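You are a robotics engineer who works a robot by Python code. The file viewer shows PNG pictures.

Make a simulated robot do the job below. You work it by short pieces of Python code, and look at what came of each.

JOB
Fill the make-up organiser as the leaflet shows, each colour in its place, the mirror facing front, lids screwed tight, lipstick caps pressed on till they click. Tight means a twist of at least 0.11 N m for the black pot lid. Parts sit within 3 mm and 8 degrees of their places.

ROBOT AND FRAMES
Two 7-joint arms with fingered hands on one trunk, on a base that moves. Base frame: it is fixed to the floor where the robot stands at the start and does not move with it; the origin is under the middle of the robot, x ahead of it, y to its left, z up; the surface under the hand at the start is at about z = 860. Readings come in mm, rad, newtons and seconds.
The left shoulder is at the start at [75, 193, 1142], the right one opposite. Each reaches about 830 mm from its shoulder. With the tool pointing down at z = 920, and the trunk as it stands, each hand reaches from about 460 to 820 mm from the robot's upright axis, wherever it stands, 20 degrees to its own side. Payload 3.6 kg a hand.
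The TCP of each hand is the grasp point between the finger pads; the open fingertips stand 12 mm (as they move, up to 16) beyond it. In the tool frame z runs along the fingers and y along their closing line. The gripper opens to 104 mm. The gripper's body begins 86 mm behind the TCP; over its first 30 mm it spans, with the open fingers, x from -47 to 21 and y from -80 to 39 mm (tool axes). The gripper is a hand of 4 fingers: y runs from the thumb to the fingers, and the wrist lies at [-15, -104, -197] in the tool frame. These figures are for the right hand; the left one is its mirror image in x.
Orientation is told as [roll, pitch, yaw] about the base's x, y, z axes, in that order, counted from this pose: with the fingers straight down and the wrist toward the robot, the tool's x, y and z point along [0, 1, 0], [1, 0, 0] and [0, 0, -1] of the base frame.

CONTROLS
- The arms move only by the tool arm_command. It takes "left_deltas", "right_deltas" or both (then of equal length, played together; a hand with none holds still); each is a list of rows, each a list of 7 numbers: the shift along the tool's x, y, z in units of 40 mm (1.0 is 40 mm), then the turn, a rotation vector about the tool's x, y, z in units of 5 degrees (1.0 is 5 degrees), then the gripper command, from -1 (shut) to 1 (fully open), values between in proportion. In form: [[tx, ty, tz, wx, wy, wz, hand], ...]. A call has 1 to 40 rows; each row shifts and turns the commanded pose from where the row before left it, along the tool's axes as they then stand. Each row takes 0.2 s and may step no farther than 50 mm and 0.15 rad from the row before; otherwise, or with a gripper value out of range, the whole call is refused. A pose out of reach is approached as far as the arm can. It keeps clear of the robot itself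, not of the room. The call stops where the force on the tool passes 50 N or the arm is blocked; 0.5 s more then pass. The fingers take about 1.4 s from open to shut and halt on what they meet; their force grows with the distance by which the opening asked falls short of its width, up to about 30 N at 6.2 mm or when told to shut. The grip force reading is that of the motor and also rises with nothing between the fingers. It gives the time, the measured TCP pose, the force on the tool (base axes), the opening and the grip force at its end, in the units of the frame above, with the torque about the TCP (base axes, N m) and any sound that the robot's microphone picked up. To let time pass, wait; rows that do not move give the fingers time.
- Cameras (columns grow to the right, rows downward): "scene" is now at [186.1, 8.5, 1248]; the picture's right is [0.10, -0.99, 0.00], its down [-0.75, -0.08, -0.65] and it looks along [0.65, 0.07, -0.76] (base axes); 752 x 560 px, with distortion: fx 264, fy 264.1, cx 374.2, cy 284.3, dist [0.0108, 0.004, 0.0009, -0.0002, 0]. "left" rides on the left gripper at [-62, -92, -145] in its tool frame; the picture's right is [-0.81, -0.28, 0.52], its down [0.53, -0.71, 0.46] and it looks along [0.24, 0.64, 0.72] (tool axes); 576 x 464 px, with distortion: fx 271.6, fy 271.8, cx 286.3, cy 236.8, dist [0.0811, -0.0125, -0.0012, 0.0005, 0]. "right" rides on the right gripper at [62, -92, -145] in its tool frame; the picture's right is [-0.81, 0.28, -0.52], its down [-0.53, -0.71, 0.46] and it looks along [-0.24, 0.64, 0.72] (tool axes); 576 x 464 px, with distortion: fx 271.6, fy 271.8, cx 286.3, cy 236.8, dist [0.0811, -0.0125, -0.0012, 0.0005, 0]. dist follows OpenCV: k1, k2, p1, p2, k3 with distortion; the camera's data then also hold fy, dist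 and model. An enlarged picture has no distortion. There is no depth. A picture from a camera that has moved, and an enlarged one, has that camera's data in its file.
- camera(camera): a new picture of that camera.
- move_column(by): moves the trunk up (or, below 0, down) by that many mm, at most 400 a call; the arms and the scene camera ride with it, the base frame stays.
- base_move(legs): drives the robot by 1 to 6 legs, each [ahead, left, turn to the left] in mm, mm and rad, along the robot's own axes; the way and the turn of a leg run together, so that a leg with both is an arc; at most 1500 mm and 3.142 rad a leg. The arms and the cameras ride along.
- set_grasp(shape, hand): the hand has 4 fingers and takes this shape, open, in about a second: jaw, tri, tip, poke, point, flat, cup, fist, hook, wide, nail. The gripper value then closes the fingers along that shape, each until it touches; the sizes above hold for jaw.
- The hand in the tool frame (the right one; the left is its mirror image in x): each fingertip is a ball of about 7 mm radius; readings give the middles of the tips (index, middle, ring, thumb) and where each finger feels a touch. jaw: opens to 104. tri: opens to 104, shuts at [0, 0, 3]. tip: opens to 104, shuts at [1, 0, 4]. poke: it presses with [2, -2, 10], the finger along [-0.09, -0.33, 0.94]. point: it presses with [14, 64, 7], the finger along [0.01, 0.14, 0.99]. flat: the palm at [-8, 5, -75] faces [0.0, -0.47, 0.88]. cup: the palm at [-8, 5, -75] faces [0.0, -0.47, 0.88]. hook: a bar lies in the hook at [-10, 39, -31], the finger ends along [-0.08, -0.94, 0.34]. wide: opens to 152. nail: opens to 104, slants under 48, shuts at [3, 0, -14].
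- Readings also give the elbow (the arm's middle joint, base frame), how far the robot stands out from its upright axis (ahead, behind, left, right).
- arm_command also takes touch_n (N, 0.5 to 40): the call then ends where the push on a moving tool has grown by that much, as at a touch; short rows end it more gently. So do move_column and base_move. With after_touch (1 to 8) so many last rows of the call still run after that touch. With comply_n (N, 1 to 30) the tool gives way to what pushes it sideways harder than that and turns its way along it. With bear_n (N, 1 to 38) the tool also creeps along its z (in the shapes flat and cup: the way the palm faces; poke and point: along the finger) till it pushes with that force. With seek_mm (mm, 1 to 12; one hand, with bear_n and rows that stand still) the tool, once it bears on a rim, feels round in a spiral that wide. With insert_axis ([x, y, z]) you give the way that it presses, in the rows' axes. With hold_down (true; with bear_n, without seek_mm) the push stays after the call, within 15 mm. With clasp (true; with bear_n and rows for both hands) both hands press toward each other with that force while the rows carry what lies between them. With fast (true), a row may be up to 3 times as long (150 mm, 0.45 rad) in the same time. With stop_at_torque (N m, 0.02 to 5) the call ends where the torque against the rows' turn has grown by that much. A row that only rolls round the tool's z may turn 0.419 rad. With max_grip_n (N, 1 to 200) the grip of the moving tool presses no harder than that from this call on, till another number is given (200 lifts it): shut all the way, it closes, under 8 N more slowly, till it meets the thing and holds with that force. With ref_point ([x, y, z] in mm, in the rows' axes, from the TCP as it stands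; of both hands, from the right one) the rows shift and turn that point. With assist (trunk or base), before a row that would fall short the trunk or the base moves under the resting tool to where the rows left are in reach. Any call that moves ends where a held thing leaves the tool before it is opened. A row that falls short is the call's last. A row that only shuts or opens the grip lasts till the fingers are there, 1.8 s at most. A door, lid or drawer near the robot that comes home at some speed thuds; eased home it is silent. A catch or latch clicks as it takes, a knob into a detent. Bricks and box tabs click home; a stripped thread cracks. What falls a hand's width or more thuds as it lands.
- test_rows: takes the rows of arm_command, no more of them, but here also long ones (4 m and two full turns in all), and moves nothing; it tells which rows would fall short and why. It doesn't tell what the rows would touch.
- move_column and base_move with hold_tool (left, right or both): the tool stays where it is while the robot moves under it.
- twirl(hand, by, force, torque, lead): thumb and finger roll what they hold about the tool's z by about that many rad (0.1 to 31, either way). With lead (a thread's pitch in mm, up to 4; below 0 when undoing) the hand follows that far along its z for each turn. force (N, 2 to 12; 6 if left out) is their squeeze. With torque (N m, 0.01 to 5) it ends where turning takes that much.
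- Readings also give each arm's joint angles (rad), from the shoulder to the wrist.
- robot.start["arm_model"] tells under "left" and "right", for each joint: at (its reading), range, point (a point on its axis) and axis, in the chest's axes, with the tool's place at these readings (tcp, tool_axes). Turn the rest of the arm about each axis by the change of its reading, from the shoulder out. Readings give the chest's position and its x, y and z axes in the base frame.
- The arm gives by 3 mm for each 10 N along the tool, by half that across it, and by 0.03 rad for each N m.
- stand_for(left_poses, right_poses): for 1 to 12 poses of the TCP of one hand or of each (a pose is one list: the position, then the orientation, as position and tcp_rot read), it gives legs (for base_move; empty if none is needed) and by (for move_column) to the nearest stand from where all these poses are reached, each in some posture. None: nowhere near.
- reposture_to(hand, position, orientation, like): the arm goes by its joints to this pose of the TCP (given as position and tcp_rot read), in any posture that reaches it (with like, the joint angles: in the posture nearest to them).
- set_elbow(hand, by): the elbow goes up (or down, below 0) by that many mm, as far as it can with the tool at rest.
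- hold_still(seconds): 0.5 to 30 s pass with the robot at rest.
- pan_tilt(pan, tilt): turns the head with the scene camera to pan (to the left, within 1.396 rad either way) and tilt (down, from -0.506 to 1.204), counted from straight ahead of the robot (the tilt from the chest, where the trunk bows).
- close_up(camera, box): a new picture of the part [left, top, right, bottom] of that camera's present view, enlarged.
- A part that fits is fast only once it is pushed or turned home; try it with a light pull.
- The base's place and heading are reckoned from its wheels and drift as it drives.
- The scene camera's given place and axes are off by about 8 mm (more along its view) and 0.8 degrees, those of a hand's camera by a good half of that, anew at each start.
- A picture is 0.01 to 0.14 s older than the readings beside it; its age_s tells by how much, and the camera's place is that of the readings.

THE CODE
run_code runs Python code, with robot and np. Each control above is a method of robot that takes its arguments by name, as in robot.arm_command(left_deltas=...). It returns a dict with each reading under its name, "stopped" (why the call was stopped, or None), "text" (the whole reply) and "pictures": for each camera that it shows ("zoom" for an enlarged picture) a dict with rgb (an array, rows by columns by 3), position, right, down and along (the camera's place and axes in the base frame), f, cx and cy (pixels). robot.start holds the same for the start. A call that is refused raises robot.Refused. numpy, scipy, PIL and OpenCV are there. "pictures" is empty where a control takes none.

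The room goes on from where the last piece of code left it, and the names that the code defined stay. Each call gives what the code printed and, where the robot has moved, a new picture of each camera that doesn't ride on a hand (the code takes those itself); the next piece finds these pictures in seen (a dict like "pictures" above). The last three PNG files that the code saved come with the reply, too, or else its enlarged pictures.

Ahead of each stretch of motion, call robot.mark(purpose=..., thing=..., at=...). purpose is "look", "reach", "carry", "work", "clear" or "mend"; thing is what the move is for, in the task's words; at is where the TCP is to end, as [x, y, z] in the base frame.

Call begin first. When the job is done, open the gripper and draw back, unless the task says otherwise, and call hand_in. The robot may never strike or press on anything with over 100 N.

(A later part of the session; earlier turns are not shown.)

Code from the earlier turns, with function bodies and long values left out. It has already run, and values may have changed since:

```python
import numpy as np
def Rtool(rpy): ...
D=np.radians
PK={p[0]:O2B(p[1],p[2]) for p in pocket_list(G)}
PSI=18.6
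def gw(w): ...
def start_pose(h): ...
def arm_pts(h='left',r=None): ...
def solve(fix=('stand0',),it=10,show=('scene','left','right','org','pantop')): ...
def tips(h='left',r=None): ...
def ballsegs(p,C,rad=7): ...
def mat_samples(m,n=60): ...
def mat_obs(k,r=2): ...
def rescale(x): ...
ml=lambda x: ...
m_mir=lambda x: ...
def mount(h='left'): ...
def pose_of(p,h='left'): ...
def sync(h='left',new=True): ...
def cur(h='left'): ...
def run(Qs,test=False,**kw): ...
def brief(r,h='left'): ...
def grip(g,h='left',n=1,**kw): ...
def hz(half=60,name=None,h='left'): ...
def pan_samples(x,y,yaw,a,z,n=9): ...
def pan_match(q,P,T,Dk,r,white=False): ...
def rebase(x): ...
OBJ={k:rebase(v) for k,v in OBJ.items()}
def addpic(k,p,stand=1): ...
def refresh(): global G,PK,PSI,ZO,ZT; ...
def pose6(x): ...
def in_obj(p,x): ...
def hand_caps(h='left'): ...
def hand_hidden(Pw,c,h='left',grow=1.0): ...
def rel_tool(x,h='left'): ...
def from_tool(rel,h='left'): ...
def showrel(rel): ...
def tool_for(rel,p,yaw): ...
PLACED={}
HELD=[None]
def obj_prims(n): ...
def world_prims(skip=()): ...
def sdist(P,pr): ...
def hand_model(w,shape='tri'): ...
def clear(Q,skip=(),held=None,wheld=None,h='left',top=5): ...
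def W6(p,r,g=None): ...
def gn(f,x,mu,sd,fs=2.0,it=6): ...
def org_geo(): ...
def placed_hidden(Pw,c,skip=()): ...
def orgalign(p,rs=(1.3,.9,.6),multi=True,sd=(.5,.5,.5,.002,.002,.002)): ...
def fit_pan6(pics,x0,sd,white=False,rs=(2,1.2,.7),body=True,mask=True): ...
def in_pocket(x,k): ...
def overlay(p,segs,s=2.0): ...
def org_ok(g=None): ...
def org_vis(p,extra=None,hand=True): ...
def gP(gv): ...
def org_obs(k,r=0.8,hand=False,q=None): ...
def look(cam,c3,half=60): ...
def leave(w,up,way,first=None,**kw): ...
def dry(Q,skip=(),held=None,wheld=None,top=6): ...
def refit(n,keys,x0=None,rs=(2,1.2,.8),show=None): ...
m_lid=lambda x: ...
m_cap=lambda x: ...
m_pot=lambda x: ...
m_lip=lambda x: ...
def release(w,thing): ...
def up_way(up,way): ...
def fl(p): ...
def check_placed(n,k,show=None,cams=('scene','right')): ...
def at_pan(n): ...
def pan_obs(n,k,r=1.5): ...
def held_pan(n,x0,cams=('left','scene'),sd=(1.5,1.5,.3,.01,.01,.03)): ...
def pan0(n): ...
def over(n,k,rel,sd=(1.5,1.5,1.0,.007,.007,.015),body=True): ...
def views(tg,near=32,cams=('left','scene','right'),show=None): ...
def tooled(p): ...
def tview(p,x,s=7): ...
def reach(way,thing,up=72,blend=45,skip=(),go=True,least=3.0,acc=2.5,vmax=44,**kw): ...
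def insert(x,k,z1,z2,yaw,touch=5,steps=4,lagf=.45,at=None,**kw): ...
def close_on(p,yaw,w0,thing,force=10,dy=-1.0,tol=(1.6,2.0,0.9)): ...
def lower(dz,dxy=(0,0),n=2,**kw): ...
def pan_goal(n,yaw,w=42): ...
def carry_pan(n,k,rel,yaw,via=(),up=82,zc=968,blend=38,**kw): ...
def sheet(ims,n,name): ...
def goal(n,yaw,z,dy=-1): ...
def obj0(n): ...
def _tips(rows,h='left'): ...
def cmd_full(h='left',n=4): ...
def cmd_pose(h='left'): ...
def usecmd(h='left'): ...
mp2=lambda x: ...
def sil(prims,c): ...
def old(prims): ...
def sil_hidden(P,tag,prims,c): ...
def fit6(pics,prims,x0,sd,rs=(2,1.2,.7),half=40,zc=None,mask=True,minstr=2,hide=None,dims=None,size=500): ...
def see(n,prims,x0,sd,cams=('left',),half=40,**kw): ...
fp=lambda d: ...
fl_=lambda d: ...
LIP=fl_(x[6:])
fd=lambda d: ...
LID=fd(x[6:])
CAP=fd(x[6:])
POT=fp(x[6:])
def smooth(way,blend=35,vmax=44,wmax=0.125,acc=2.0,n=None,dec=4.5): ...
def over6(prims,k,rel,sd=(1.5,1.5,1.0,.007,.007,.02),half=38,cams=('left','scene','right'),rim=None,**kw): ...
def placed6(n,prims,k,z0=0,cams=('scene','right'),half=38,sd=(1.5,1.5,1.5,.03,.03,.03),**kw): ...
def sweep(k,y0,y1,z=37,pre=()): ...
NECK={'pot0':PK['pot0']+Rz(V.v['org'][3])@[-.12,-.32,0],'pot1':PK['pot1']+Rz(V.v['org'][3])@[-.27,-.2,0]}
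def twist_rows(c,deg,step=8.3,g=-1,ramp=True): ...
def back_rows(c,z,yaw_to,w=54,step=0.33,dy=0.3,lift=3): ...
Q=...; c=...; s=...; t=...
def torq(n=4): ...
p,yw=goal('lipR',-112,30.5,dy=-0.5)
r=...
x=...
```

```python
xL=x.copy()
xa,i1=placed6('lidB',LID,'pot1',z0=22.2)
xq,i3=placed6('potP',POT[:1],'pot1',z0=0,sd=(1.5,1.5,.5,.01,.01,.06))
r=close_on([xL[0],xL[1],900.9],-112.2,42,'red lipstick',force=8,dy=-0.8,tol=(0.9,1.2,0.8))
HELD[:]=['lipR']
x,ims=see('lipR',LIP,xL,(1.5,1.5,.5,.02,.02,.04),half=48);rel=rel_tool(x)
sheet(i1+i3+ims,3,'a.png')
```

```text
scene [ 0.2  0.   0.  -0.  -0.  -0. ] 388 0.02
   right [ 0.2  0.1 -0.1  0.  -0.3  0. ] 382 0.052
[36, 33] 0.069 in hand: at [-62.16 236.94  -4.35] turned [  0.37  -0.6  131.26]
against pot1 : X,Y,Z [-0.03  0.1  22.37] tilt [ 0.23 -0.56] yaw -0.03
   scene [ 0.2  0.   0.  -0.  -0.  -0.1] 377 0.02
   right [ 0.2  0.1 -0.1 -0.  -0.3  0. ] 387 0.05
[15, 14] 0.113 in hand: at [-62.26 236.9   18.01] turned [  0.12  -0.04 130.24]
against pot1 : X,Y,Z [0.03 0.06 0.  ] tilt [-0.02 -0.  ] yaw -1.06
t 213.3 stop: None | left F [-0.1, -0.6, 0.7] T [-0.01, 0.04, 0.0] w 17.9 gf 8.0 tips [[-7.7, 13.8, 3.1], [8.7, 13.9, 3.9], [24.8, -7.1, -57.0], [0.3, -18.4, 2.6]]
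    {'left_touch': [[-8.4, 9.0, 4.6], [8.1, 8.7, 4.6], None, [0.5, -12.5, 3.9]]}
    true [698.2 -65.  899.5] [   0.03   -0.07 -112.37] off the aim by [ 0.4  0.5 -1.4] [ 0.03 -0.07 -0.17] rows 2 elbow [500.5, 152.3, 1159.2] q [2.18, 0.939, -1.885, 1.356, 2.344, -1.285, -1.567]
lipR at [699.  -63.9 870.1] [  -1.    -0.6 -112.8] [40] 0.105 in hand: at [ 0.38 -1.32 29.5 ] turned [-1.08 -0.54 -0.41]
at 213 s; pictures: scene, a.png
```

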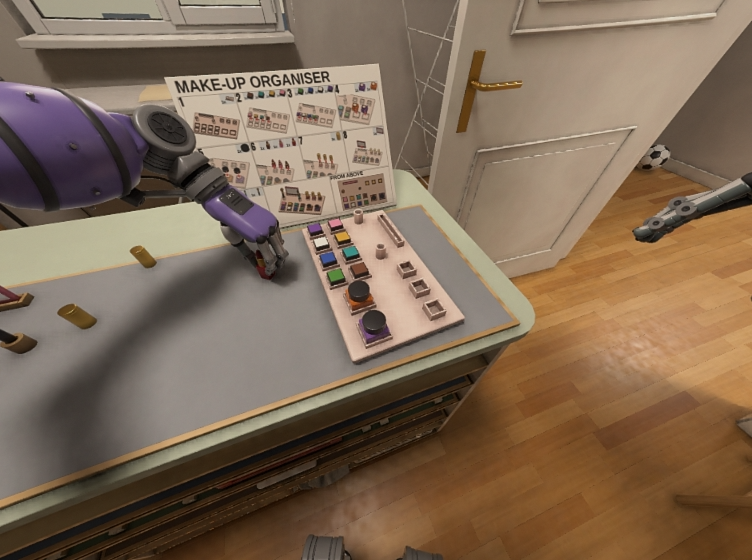

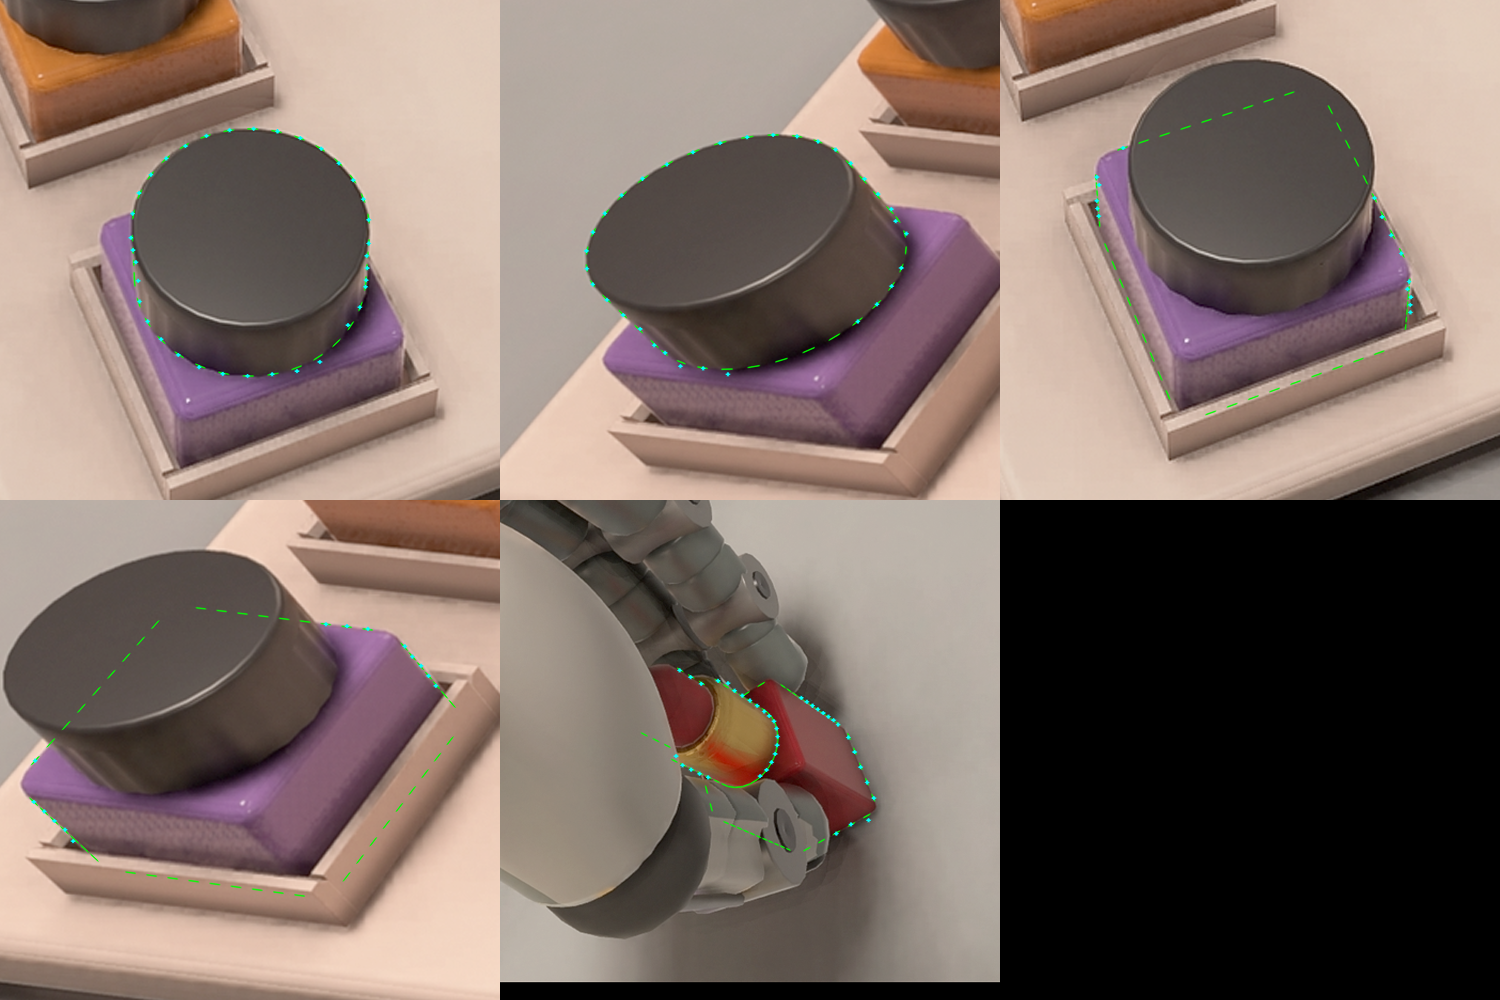

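```python
yp=PSI-90
def carry(n,k,rel,yp,zh,via=(),zf=970,up=65,held=(13,-10,30),thing=None,skip=(),**kw):
    pa,ra=tool_for(rel,PK[k]+[0,0,zh],yp);ya=np.degrees(ra[2]);ya+=360*np.round((yp-ya)/360)
    return reach(list(via)+[(pa[0],pa[1],zf,ya),(pa[0],pa[1],pa[2],ya,None,tuple(ra[:2]))],thing or n,up=up,blend=45,skip=[n,*skip],acc=2,held=held,**kw)
print(tool_for(rel,PK['lip0']+[0,0,23],yp))
r=carry('lipR','lip0',rel,yp,23.5,thing='red lipstick')
if r:
    x,ims=over6(LIP,'lip0',rel,sd=(1.5,1.5,1.0,.015,.015,.03),half=48);sheet(ims,3,'a.png')
```

```text
(array([ 676.055, -332.378,  937.827]), array([ 0.019,  0.009, -1.234]))
12 rows ok [('mat', (1.2, 1, 'hand')), ('lip0', (6.9, 12, 'hand')), ('plate', (22.7, 12, 'hand')), ('lip1', (23.8, 12, 'hand')), ('b1', (34.6, 8, 'hand')), ('blue', (34.9, 5, 'hand')), ('green', (35.7, 6, 'hand')), ('brown', (36.2, 6, 'hand'))]
t 216.1 stop: None | left F [-0.4, 0.0, 0.3] T [0.03, 0.01, 0.0] w 16.2 gf 8.4 tips [[-9.1, 14.4, 4.5], [7.7, 13.7, 3.6], [25.3, -5.0, -65.9], [0.3, -18.4, 2.6]]
    {'left_touch': [[-8.8, 8.8, 4.0], [8.2, 8.8, 4.7], None, [-0.1, -11.9, 4.2]]}
    true [ 675.9 -332.1  938.4] [  1.23   0.53 -70.7 ] off the aim by [-0.2  0.3  0.1] [ 0.15 -0.   -0.01] rows 12 elbow [542.8, 11.9, 1251.2] q [2.529, 0.415, -2.189, 1.71, 1.881, -0.482, 0.058]
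   left [ 0.6  0.6 -0.1 -3.5  1.1  0.5] (77, 77) 0.036
   scene [ 0.1  0.1 -0.  -0.  -0.1 -0.1] 230 0.022
   right [ 0.2  0.  -0.1  0.  -0.2  0.1] 221 0.053
[39, 50, 52] 0.138 in hand: at [ 0.98 -3.42 30.25] turned [ 0.32  0.65 -1.04]
against lip0 : X,Y,Z [-0.6  -2.41 22.87] tilt [1.54 1.2 ] yaw -0.61
at 216 s; pictures: scene, a.png
```

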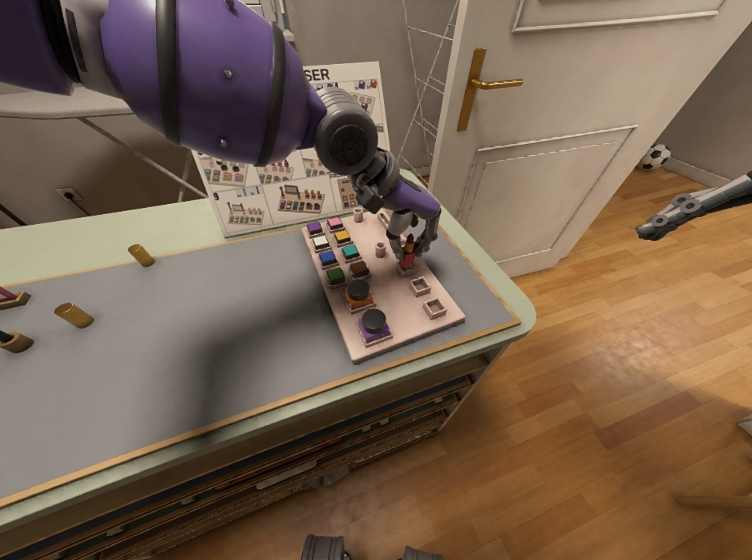

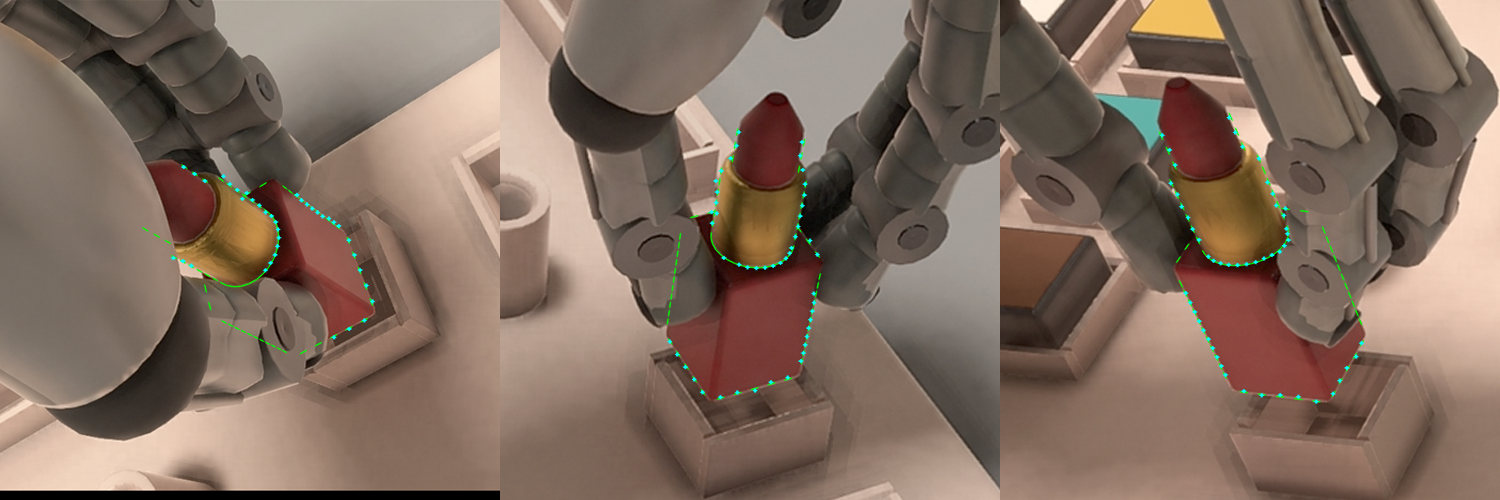

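```python
robot.mark(purpose='carry',thing='red lipstick into its pocket',at=fl(PK['lip0']+[0,0,30]))
r,x2=insert(x,'lip0',21,-1.5,yp,touch=5,steps=6,lagf=.4,comply_n=2)
x,ims=over6(LIP,'lip0',rel_tool(x2),sd=(1.5,1.5,1.5,.015,.015,.03),half=48);sheet(ims,3,'a.png')
```

```text
t 217.7 stop: None | left F [-0.5, 0.2, 2.1] T [-0.02, 0.01, -0.02] w 16.2 gf 8.4 tips [[-9.1, 14.4, 4.5], [7.7, 13.7, 3.6], [25.3, -5.0, -65.9], [0.3, -18.4, 2.6]]
    {'left_touch': [[-9.1, 7.8, 4.2], [7.9, 9.2, 4.1], None, [0.0, -11.9, 2.8]]}
    true [ 676.8 -332.3  914.7] [ -0.59  -0.77 -70.23] off the aim by [0.3 1.2 0.6] [-0.26 -0.12 -0.16] rows 6 elbow [553.4, 14.9, 1233.3] q [2.463, 0.422, -2.189, 1.691, 1.861, -0.438, 0.054]
against lip0 : X,Y,Z [-0.39 -1.25 -0.95] tilt [-0.26 -0.13] yaw -0.16
lag [-0.2  0.1 -0. ] -> [0.3 0.2 0.8]
   left [ 0.3 -0.1 -0.1 -0.1  1.  -0.5] (72, 69) 0.018
   scene [ 0.1  0.1 -0.1  0.  -0.  -0.2] 219 0.022
   right [ 0.1 -0.   0.  -0.1 -0.1 -0. ] 211 0.04
[28, 37, 39] 0.109 in hand: at [ 0.46 -1.9  29.61] turned [ 0.2   0.33 -0.65]
against lip0 : X,Y,Z [ 0.1   0.27 -0.29] tilt [-0.38 -0.44] yaw 0.23
at 218 s; pictures: scene, a.png
```

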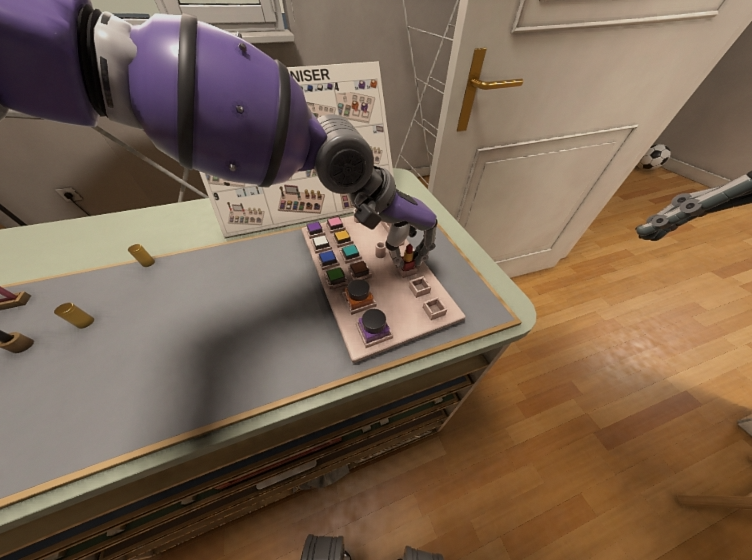

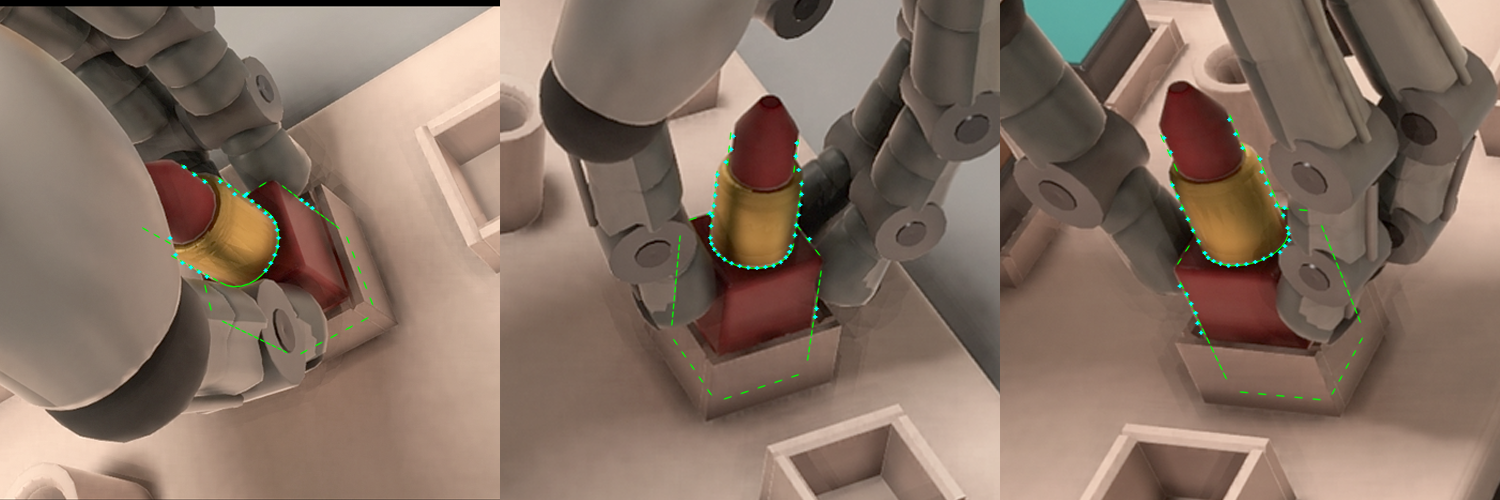

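```python
r=release(42,'red lipstick')
HELD[:]=[None];PLACED['lipR']=[PK['lip0'][0],PK['lip0'][1],D(PSI),ZO]
p,yw=goal('lipP',-84,30.5,dy=-1.0);print(p,yw)
r=reach([(570,-20,985,-78),(p[0]+10,p[1]-5,975,yw),(p[0],p[1],955,yw),(p[0],p[1],p[2],yw)],'pink lipstick',up=68,blend=[30,90,30,20] if False else 45,acc=2)
if r: 
    x,ims=see('lipP',LIP,obj0('lipP'),(3,3,.5,.005,.005,.08),half=48);sheet(ims,len(ims),'a.png')
```

```text
t 219.1 stop: None | left F [0.4, 0.3, 0.2] T [-0.05, 0.02, 0.04] w 41.1 gf 0.1 tips [[-8.8, 28.1, 3.5], [8.1, 28.4, 3.6], [24.8, -7.4, -55.4], [-0.1, -28.9, 2.8]]
    {'left_mean force': [0.05, -0.03, 0.84], 'right_mean force': [0.0, 0.0, 0.13]}
    true [ 676.8 -333.   914.2] [ -0.69  -0.71 -70.29] off the aim by [ 0.  -0.6 -0.5] [-0.1   0.06 -0.06] rows 1 elbow [553.4, 14.9, 1233.3] q [2.461, 0.422, -2.19, 1.693, 1.861, -0.436, 0.056]
[382.96  206.34  899.915] -84.0800619460269
21 rows ok [('lipR', (7.8, 3, 'hand')), ('lipP', (9.3, 21, 'hand')), ('lip0', (9.6, 1, 'hand')), ('mat', (20.0, 21, 'hand')), ('plate', (20.4, 1, 'hand')), ('lip1', (26.8, 1, 'hand')), ('brown', (38.8, 1, 'hand')), ('pan03', (39.4, 1, 'hand'))]
t 223.5 stop: None | left F [-0.6, -0.6, 0.7] T [-0.03, -0.01, 0.02] w 41.2 gf 0.0 tips [[-8.8, 28.1, 3.5], [8.1, 28.4, 3.6], [25.1, -7.3, -55.6], [-0.1, -28.9, 2.8]]
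    true [381.2 205.4 898.3] [  0.04  -0.14 -83.94] off the aim by [-1.7 -0.9 -1.7] [ 0.04 -0.14  0.14] rows 21 elbow [109.2, 227.4, 1098.8] q [2.281, 2.34, -1.759, 1.969, 2.079, -1.62, -1.637]
lipP at [382.7 206.6 869.4] [ -0.2  -0.  -84.7] [51] 0.078 in hand: at [ 1.6  -1.03 28.88] turned [-0.21  0.12 -0.74]
at 224 s; pictures: scene, a.png
```

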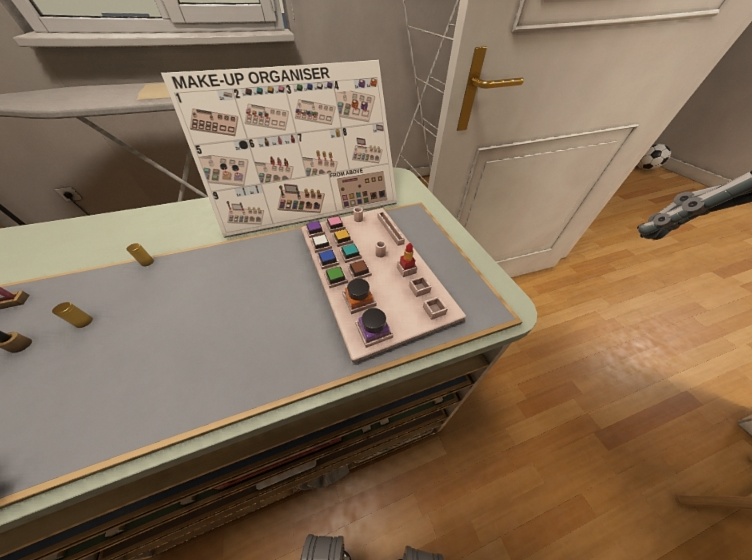

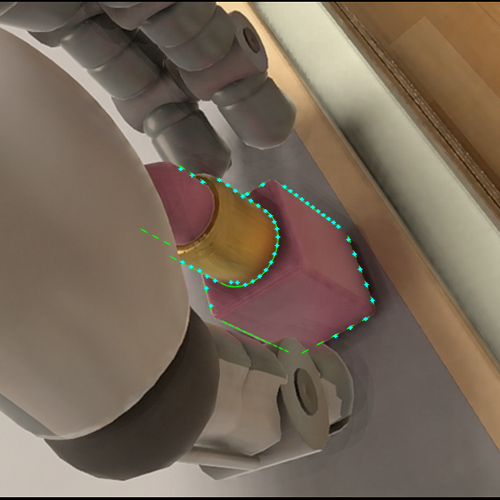

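```python
xL=x.copy()
xa,i1=placed6('lipR',LIP,'lip0',z0=0,half=48)
z1=robot.close_up(camera='scene',box=[245,125,395,235])['pictures']['zoom']['rgb']
from PIL import Image
Image.fromarray(z1).resize((1504,1120),Image.LANCZOS).save('b.png')
cp=cur()[0];tg=cp+(np.r_[xL[:2],0]-np.r_[cp[:2],0]-Rtool([0,0,D(-84.3)])@[0,-1,0])*0.7
r=close_on([*(tg[:2]+(Rtool([0,0,D(-84.3)])@[0,-1,0])[:2]),898.8],-84.4,42,'pink lipstick',force=8,dy=-1.0,tol=(0.9,1.2,0.8))
HELD[:]=['lipP']
x,ims=see('lipP',LIP,xL,(1.5,1.5,.5,.006,.006,.04),half=48);rel=rel_tool(x)
sheet(i1+ims,3,'a.png')
```

```text
scene [ 0.2  0.  -0.   0.  -0.2 -0.1] 355 0.018
   right [ 0.2  0.1 -0.  -0.  -0.2 -0. ] 343 0.049
[49, 48] 0.061 in hand: at [237.07 563.96  14.61] turned [  0.17  -0.12 103.4 ]
against lip0 : X,Y,Z [-0.1  -0.15 -0.18] tilt [ 0.03 -0.13] yaw 0.57
t 225.2 stop: None | left F [-0.1, -0.3, 0.8] T [-0.04, -0.01, 0.0] w 14.3 gf 7.9 tips [[-8.8, 11.8, 5.2], [8.7, 14.0, 3.8], [24.3, -6.3, -57.1], [-0.4, -19.4, 3.4]]
    {'left_touch': [[-8.7, 7.1, 5.2], [8.4, 9.2, 3.8], None, [-0.1, -13.7, 2.9]]}
    true [381.8 204.3 899.4] [  0.08  -0.23 -84.43] off the aim by [-0.5 -1.2  0.6] [ 0.08 -0.23 -0.03] rows 2 elbow [110.4, 230.7, 1100.1] q [2.281, 2.332, -1.758, 1.965, 2.08, -1.623, -1.639]
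lipP at [381.4 206.7 869.3] [  0.2   0.2 -88.5] [41] 0.111 in hand: at [-0.2  -2.5  30.03] turned [ 0.12  0.41 -4.08]
at 225 s; pictures: scene, b.png, a.png
```

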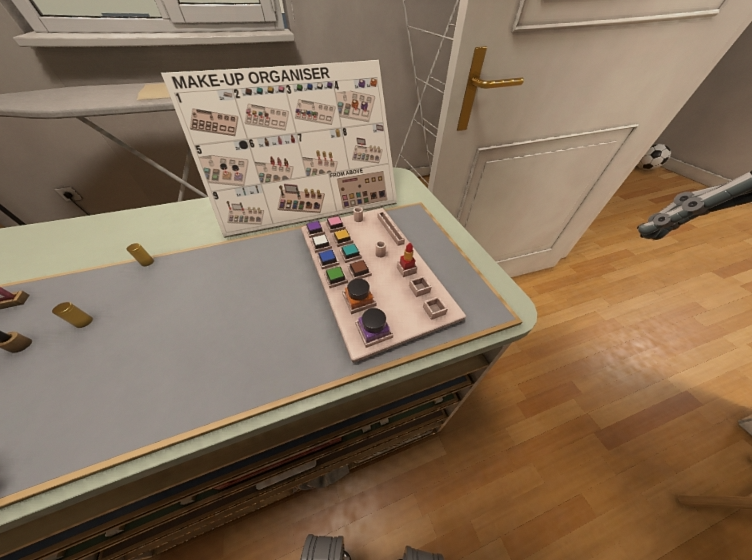

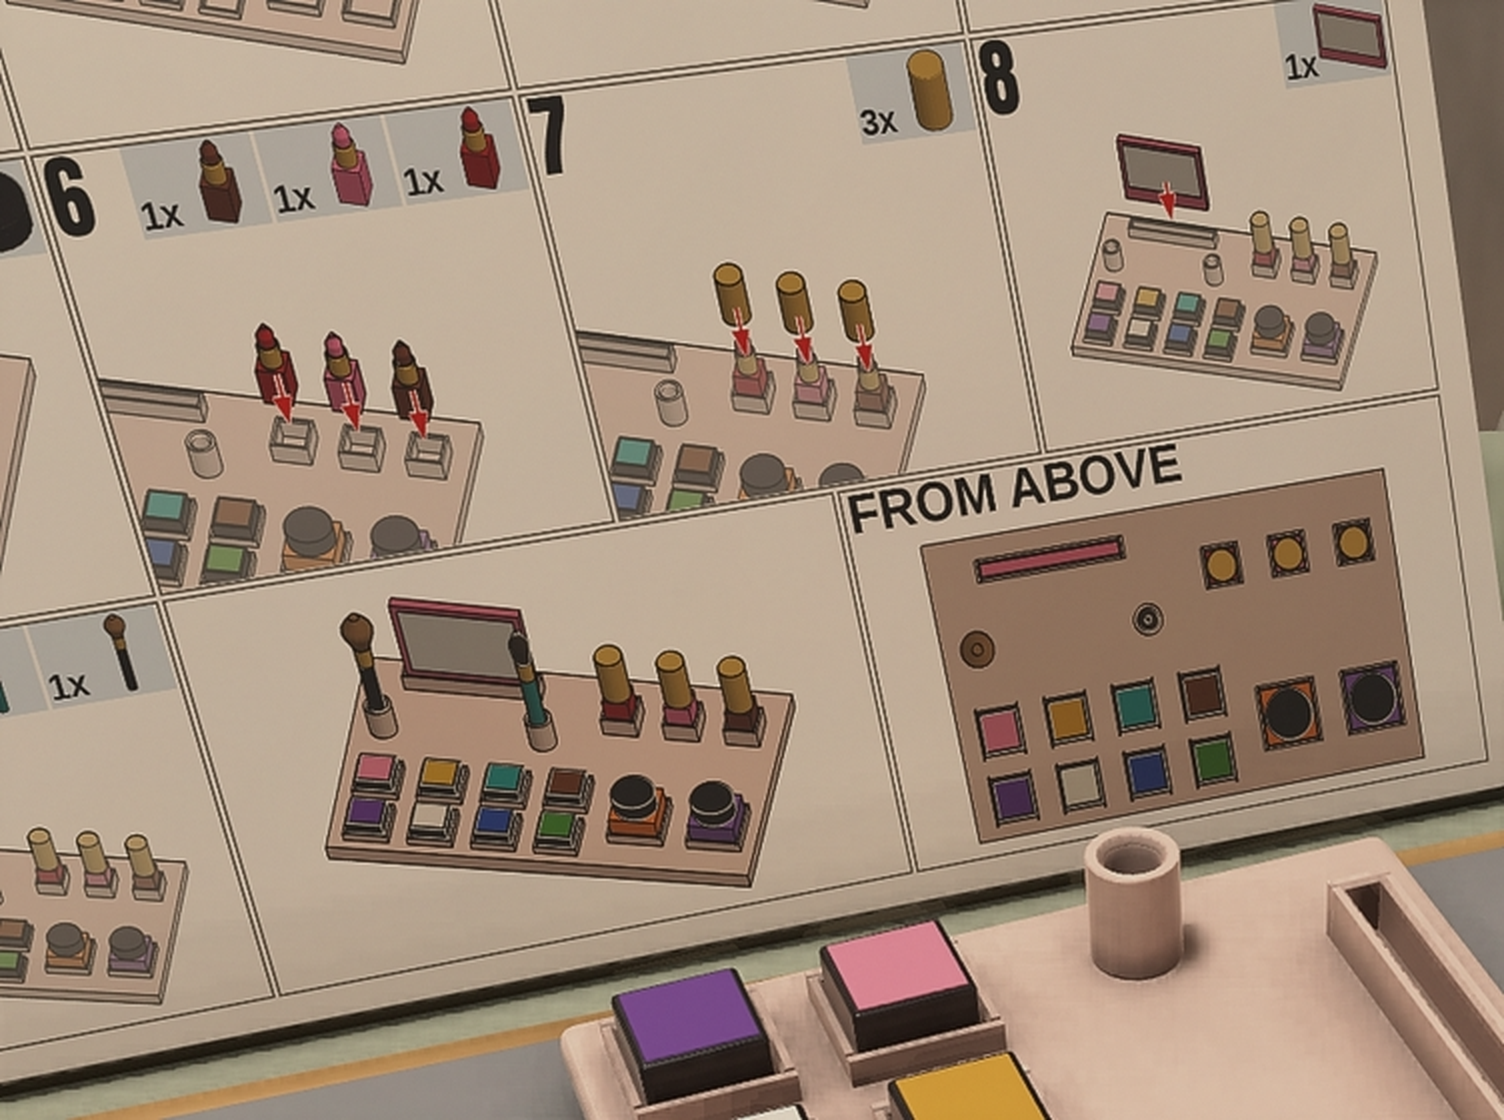

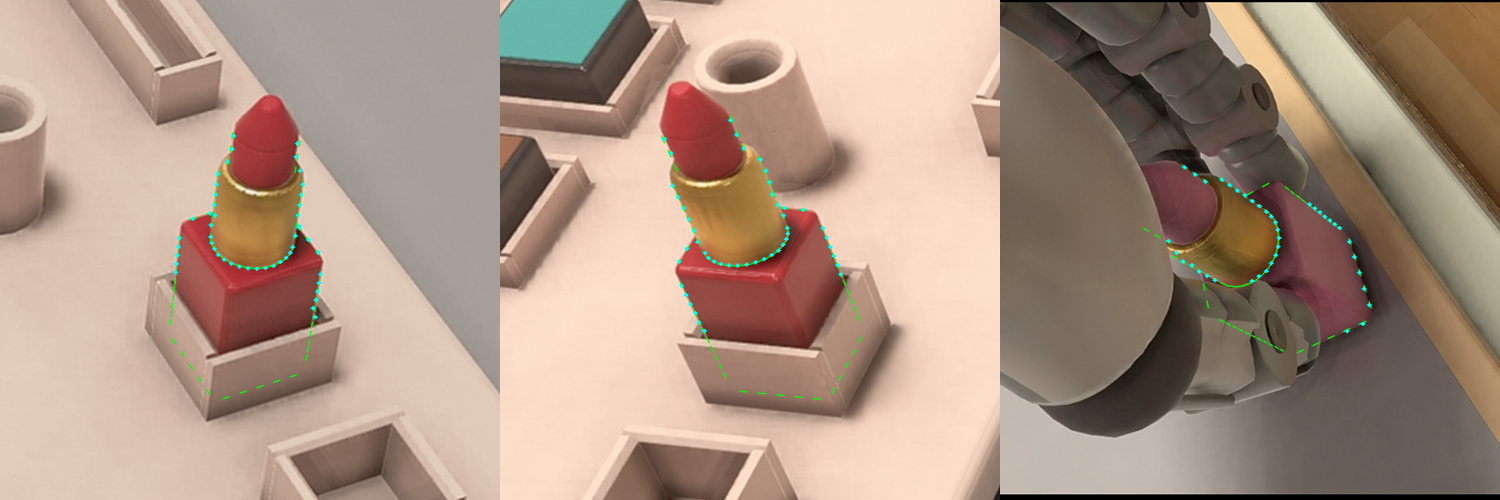

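```python
r=carry('lipP','lip1',rel,yp,23.5,via=[(560,10,985,-78)],zf=978,up=68,thing='pink lipstick')
if r:
    x,ims=over6(LIP,'lip1',rel,sd=(1.5,1.5,1.0,.015,.015,.04),half=48);sheet(ims,3,'a.png')
```

```text
20 rows ok [('mat', (3.6, 1, 'hand')), ('lip1', (7.6, 20, 'hand')), ('lipR', (14.8, 20, 'hand')), ('plate', (23.5, 20, 'hand')), ('lip0', (24.0, 20, 'hand')), ('lip2', (24.8, 20, 'hand')), ('lidA', (28.5, 15, 'hand')), ('potO', (34.3, 15, 'hand'))]
t 229.7 stop: None | left F [0.2, 0.0, 0.4] T [-0.02, 0.0, -0.01] w 13.0 gf 8.1 tips [[-8.8, 11.8, 5.2], [8.7, 13.8, 3.2], [25.3, -5.3, -65.8], [-0.8, -18.5, 2.7]]
    {'left_touch': [[-8.6, 7.0, 5.7], [9.6, 8.5, 4.9], None, [-0.2, -12.1, 2.6]]}
    true [ 630.1 -347.4  937.9] [ -0.12  -0.23 -67.16] off the aim by [-0.2  1.3 -1. ] [ 0.04  0.17 -0.12] rows 20 elbow [555.2, 40.0, 1154.1] q [2.142, 0.536, -1.66, 1.878, 1.333, -0.892, 0.438]
   left [-0.5  0.6  0.1 -1.9 -1.3 -1.3] (38, 35) 0.017
   scene [ 0.1  0.  -0.  -0.   0.  -0.1] 192 0.024
   right [ 0.1 -0.  -0.1 -0.1 -0.2 -0.2] 181 0.051
[21, 44, 48] 0.166 in hand: at [-0.42 -3.2  30.34] turned [-0.01  0.43 -1.58]
against lip1 : X,Y,Z [-0.02 -2.08 22.24] tilt [-0.12  0.2 ] yaw 2.37
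at 230 s; pictures: scene, a.png
```

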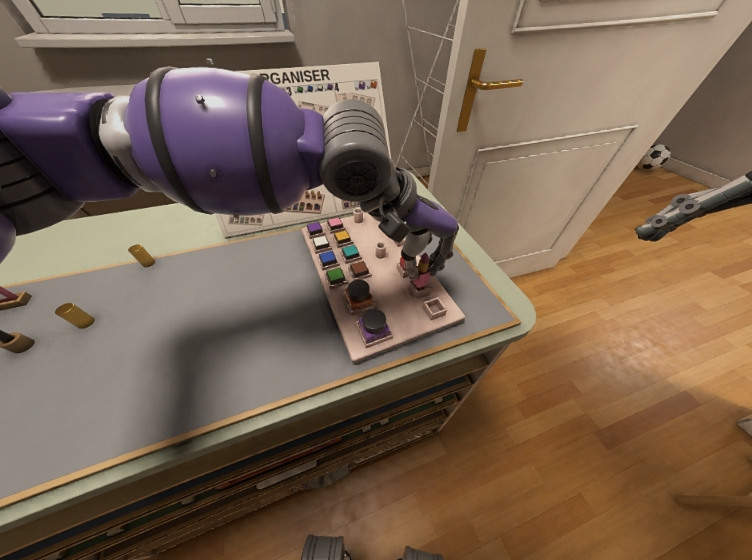

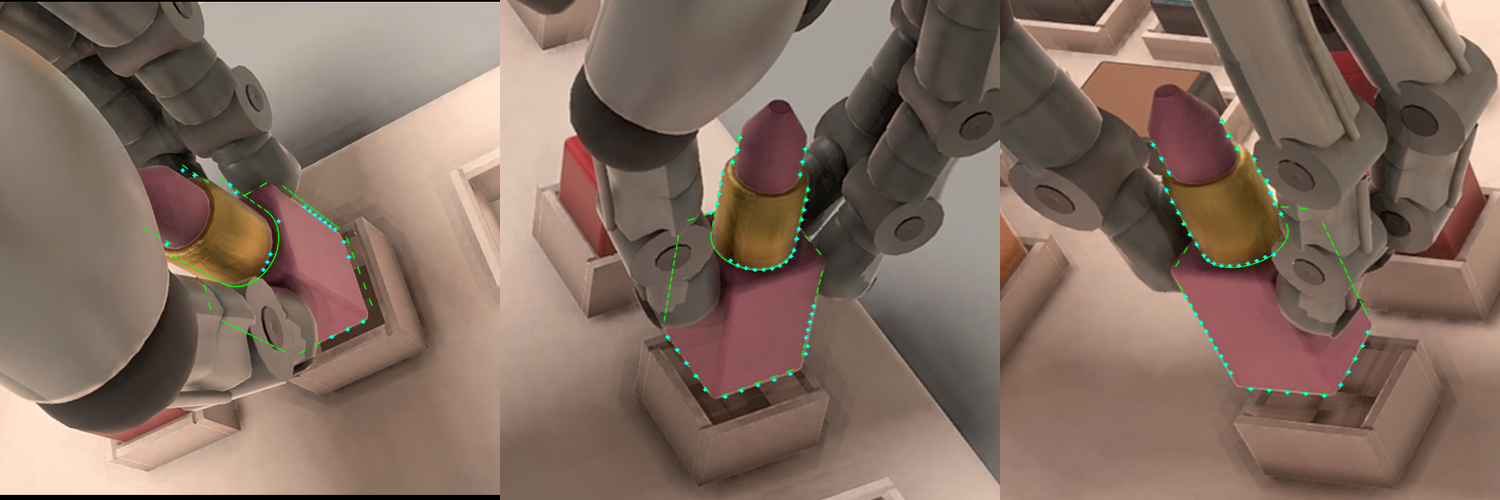

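```python
x,ims=over6(LIP,'lip1',rel_tool(x),sd=(1.5,1.5,1.0,.012,.012,.04),half=48,cams=('scene','right'))
robot.mark(purpose='carry',thing='pink lipstick into its pocket',at=fl(PK['lip1']+[0,0,30]))
r,x2=insert(x,'lip1',20.5,-1.5,yp,touch=5,steps=6,lagf=.4,comply_n=2)
x,ims=over6(LIP,'lip1',rel_tool(x2),sd=(1.5,1.5,1.5,.015,.015,.03),half=48,cams=('scene','right'));sheet(ims,2,'a.png')
```

```text
scene [ 0.1  0.  -0.   0.1  0.  -0.1] 193 0.027
   right [ 0.1 -0.  -0.  -0.1 -0.2 -0.2] 180 0.051
[43, 52] 0.126 in hand: at [-1.02 -2.91 30.14] turned [-0.66  0.07 -2.87]
against lip1 : X,Y,Z [ 0.55 -1.76 22.43] tilt [-0.76 -0.16] yaw 1.08
t 231.2 stop: None | left F [0.5, 0.0, 3.2] T [0.0, -0.02, 0.03] w 12.6 gf 8.0 tips [[-9.4, 11.6, 4.1], [8.7, 13.8, 3.2], [25.3, -5.3, -65.8], [0.1, -18.3, 3.8]]
    {'left_touch': [[-8.8, 7.4, 3.6], [8.6, 8.4, 3.5], None, [-0.1, -12.5, 3.8]]}
    true [ 630.3 -349.2  914.9] [  0.7   -0.61 -68.05] off the aim by [-0.3 -0.8  0.9] [ 0.05 -0.51  0.2 ] rows 6 elbow [558.4, 42.1, 1144.2] q [2.094, 0.531, -1.679, 1.874, 1.265, -0.86, 0.442]
against lip1 : X,Y,Z [ 0.43  0.14 -0.67] tilt [ 0.07 -0.51] yaw 0.2
lag [-0.2  1.5 -0.9] -> [-0.1 -0.4  0.3]
   scene [ 0.1  0.1 -0.   0.   0.1 -0. ] 166 0.022
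   right [ 0.1  0.1 -0.  -0.2 -0.  -0.1] 152 0.04
[31, 31] 0.134 in hand: at [-1.06 -3.24 29.57] turned [-1.18  0.66 -2.98]
against lip1 : X,Y,Z [ 0.49 -0.19 -0.11] tilt [-0.45  0.09] yaw 0.09
at 231 s; pictures: scene, a.png
```

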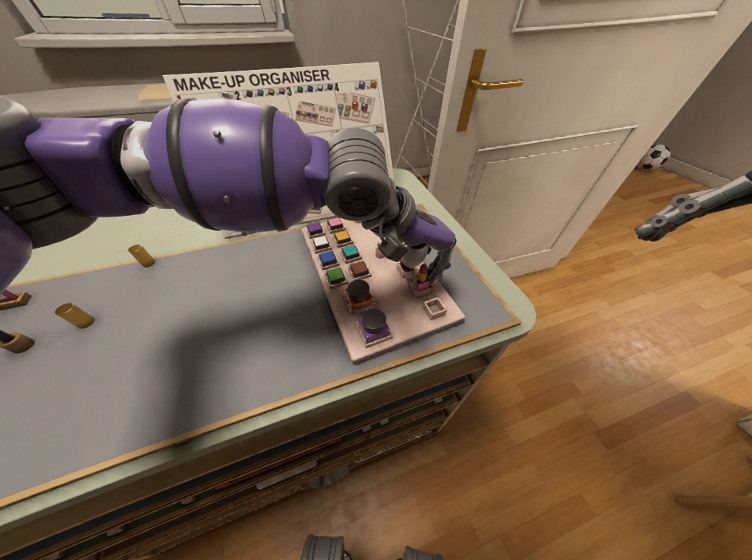

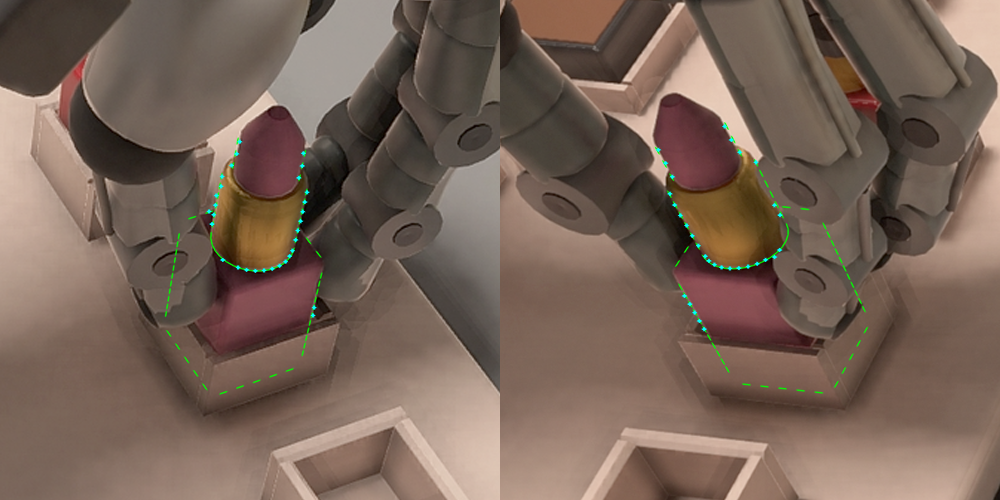

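```python
r=release(42,'pink lipstick')
HELD[:]=[None];PLACED['lipP']=[PK['lip1'][0],PK['lip1'][1],D(PSI),ZO]
p,yw=goal('lipB',-46,30.5,dy=-1.0);print(p,yw)
r=reach([(560,0,990,-62),(p[0]+6,p[1]-10,985,yw),(p[0],p[1],958,yw)],'brown lipstick',up=68,blend=45,acc=2)
if r: 
    x,ims=see('lipB',LIP,obj0('lipB'),(4,4,.5,.005,.005,.15),half=52,rs=(4,2.5,1.5,.7));sheet(ims,len(ims),'a.png')
```

```text
t 232.6 stop: None | left F [1.1, -0.5, -1.2] T [0.03, 0.02, 0.0] w 41.7 gf 0.1 tips [[-7.7, 27.5, 5.2], [8.1, 28.3, 4.8], [25.6, -7.1, -55.4], [0.7, -28.9, 1.3]]
    {'left_mean force': [0.07, -0.16, 0.84], 'right_mean force': [-0.09, -0.1, -0.03]}
    true [ 630.1 -348.9  914.4] [  0.7   -0.56 -68.05] off the aim by [-0.2  0.3 -0.5] [ 0.    0.05 -0.  ] rows 1 elbow [558.4, 42.1, 1144.2] q [2.094, 0.531, -1.681, 1.874, 1.265, -0.86, 0.442]
[348.783 378.484 899.915] -46.31562798581234
24 rows ok [('lipP', (7.8, 3, 'hand')), ('lipR', (8.4, 1, 'hand')), ('lip1', (9.8, 1, 'hand')), ('lipB', (19.9, 24, 'hand')), ('plate', (21.2, 1, 'hand')), ('lip0', (25.3, 1, 'hand')), ('lip2', (29.0, 1, 'hand')), ('mat', (37.1, 1, 'hand'))]
t 237.8 stop: None | left F [-0.2, -0.4, 0.3] T [0.03, 0.02, -0.02] w 42.1 gf 0.0 tips [[-7.7, 27.5, 5.2], [8.1, 28.3, 4.8], [25.6, -7.1, -55.4], [0.5, -29.8, 1.8]]
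    true [346.8 378.2 958.9] [ -0.14  -0.15 -46.17] off the aim by [-1.9 -0.2  0.9] [-0.14 -0.15  0.14] rows 24 elbow [116.8, 238.1, 1107.7] q [2.292, 2.307, -1.492, 1.319, 2.046, -1.761, -1.517]
lipB at [348.9 378.6 869.7] [ -0.1   0.2 -47.5] [66] 0.081 in hand: at [ 1.95  0.96 89.18] turned [ 0.07  0.32 -1.31]
at 238 s; pictures: scene, a.png
```

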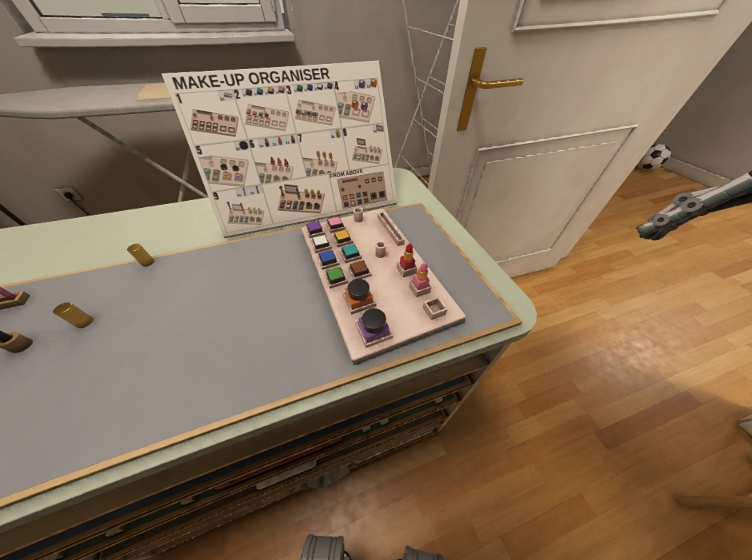

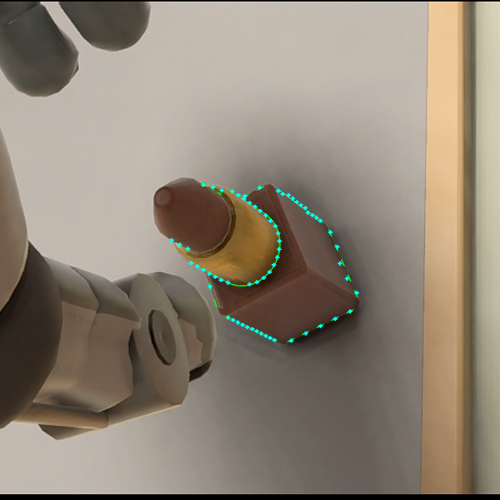

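```python
xL=x.copy();OBJ['lipB']=[x[0],x[1],x[5]]
q=robot.camera(camera='left')['pictures']['left'];Image.fromarray(q['rgb']).resize((1152,928),Image.LANCZOS).save('a.png')
```

```text
at 238 s; pictures: a.png
```

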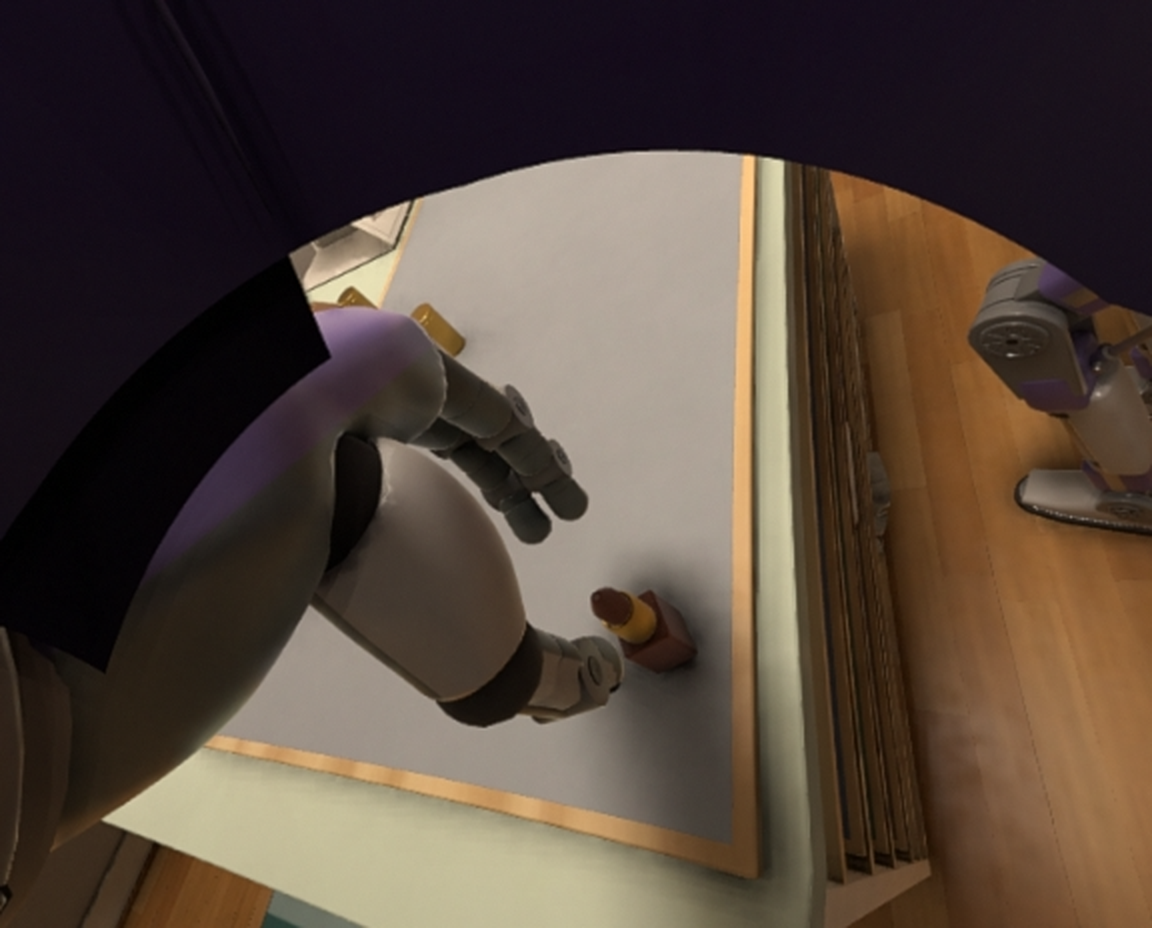

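```python
p,yw=goal('lipB',-47,31.0,dy=-1.3);print(p,yw)
r=reach([(p[0]+.5,p[1],935,yw),(p[0]+.5,p[1],p[2],yw)],'brown lipstick',up=0,blend=10,acc=2)
if r: 
    x,ims=see('lipB',LIP,xL,(2,2,.5,.005,.005,.04),half=48);xL=x.copy()
    r=close_on([xL[0],xL[1],np.clip(cur()[0][2],899.0,900.8)],np.degrees(xL[5]),42,'brown lipstick',force=8,dy=-1.3,tol=(1.3,1.6,0.8))
    HELD[:]=['lipB']
    x,ims=see('lipB',LIP,xL,(1.5,1.5,.5,.006,.006,.04),half=48);rel=rel_tool(x);sheet(ims,1,'a.png')
```

```text
[349.794 377.627 900.415] -47.48364777469522
5 rows ok [('lipB', (8.7, 5, 'hand')), ('mat', (20.5, 5, 'hand')), ('capC', (114.8, 5, 'hand')), ('brushT', (143.4, 4, 'hand')), ('holder', (147.4, 5, 'hand')), ('brushK', (175.7, 3, 'hand')), ('mirror', (235.6, 5, 'hand')), ('capB', (242.2, 5, 'hand'))]
t 239.3 stop: None | left F [-0.4, -1.1, -0.5] T [-0.04, 0.0, -0.02] w 42.1 gf 0.1 tips [[-7.7, 27.5, 5.2], [8.1, 28.3, 4.8], [25.6, -7.1, -55.4], [0.5, -29.8, 1.8]]
    true [350.6 377.6 900.5] [ -0.09  -0.31 -47.58] off the aim by [ 0.3 -0.1  0.1] [-0.09 -0.31 -0.1 ] rows 5 elbow [122.4, 230.1, 1084.9] q [2.384, 2.313, -1.663, 1.302, 2.002, -1.682, -1.609]
lipB at [348.3 378.9 869.4] [ -0.2   0.1 -47.1] [58] 0.145 in hand: at [-0.78 -2.72 31.07] turned [-0.06  0.38  0.46]
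t 241.4 stop: None | left F [0.0, -0.1, -0.2] T [0.0, 0.0, -0.01] w 15.0 gf 7.8 tips [[-7.9, 12.9, 4.1], [8.6, 12.1, 4.1], [25.3, -6.5, -60.3], [-0.9, -19.4, 2.7]]
    {'left_mean force': [0.0, -0.12, 0.15], 'left_touch': [[-7.7, 7.8, 4.3], [8.8, 6.3, 3.2], None, [0.6, -14.0, 2.8]], 'right_mean force': [-0.02, -0.05, 0.04]}
    true [351.1 378.1 900.9] [ -0.05  -0.11 -47.62] off the aim by [0.5 0.5 0.3] [ 0.04  0.2  -0.03] rows 1 elbow [122.4, 230.1, 1084.9] q [2.382, 2.313, -1.662, 1.302, 2.002, -1.682, -1.609]
lipB at [348.1 380.1 869.5] [ -0.    0.5 -46.6] [40] 0.066 in hand: at [-0.85 -3.63 31.39] turned [0.02 0.61 0.97]
at 241 s; pictures: scene, a.png
```

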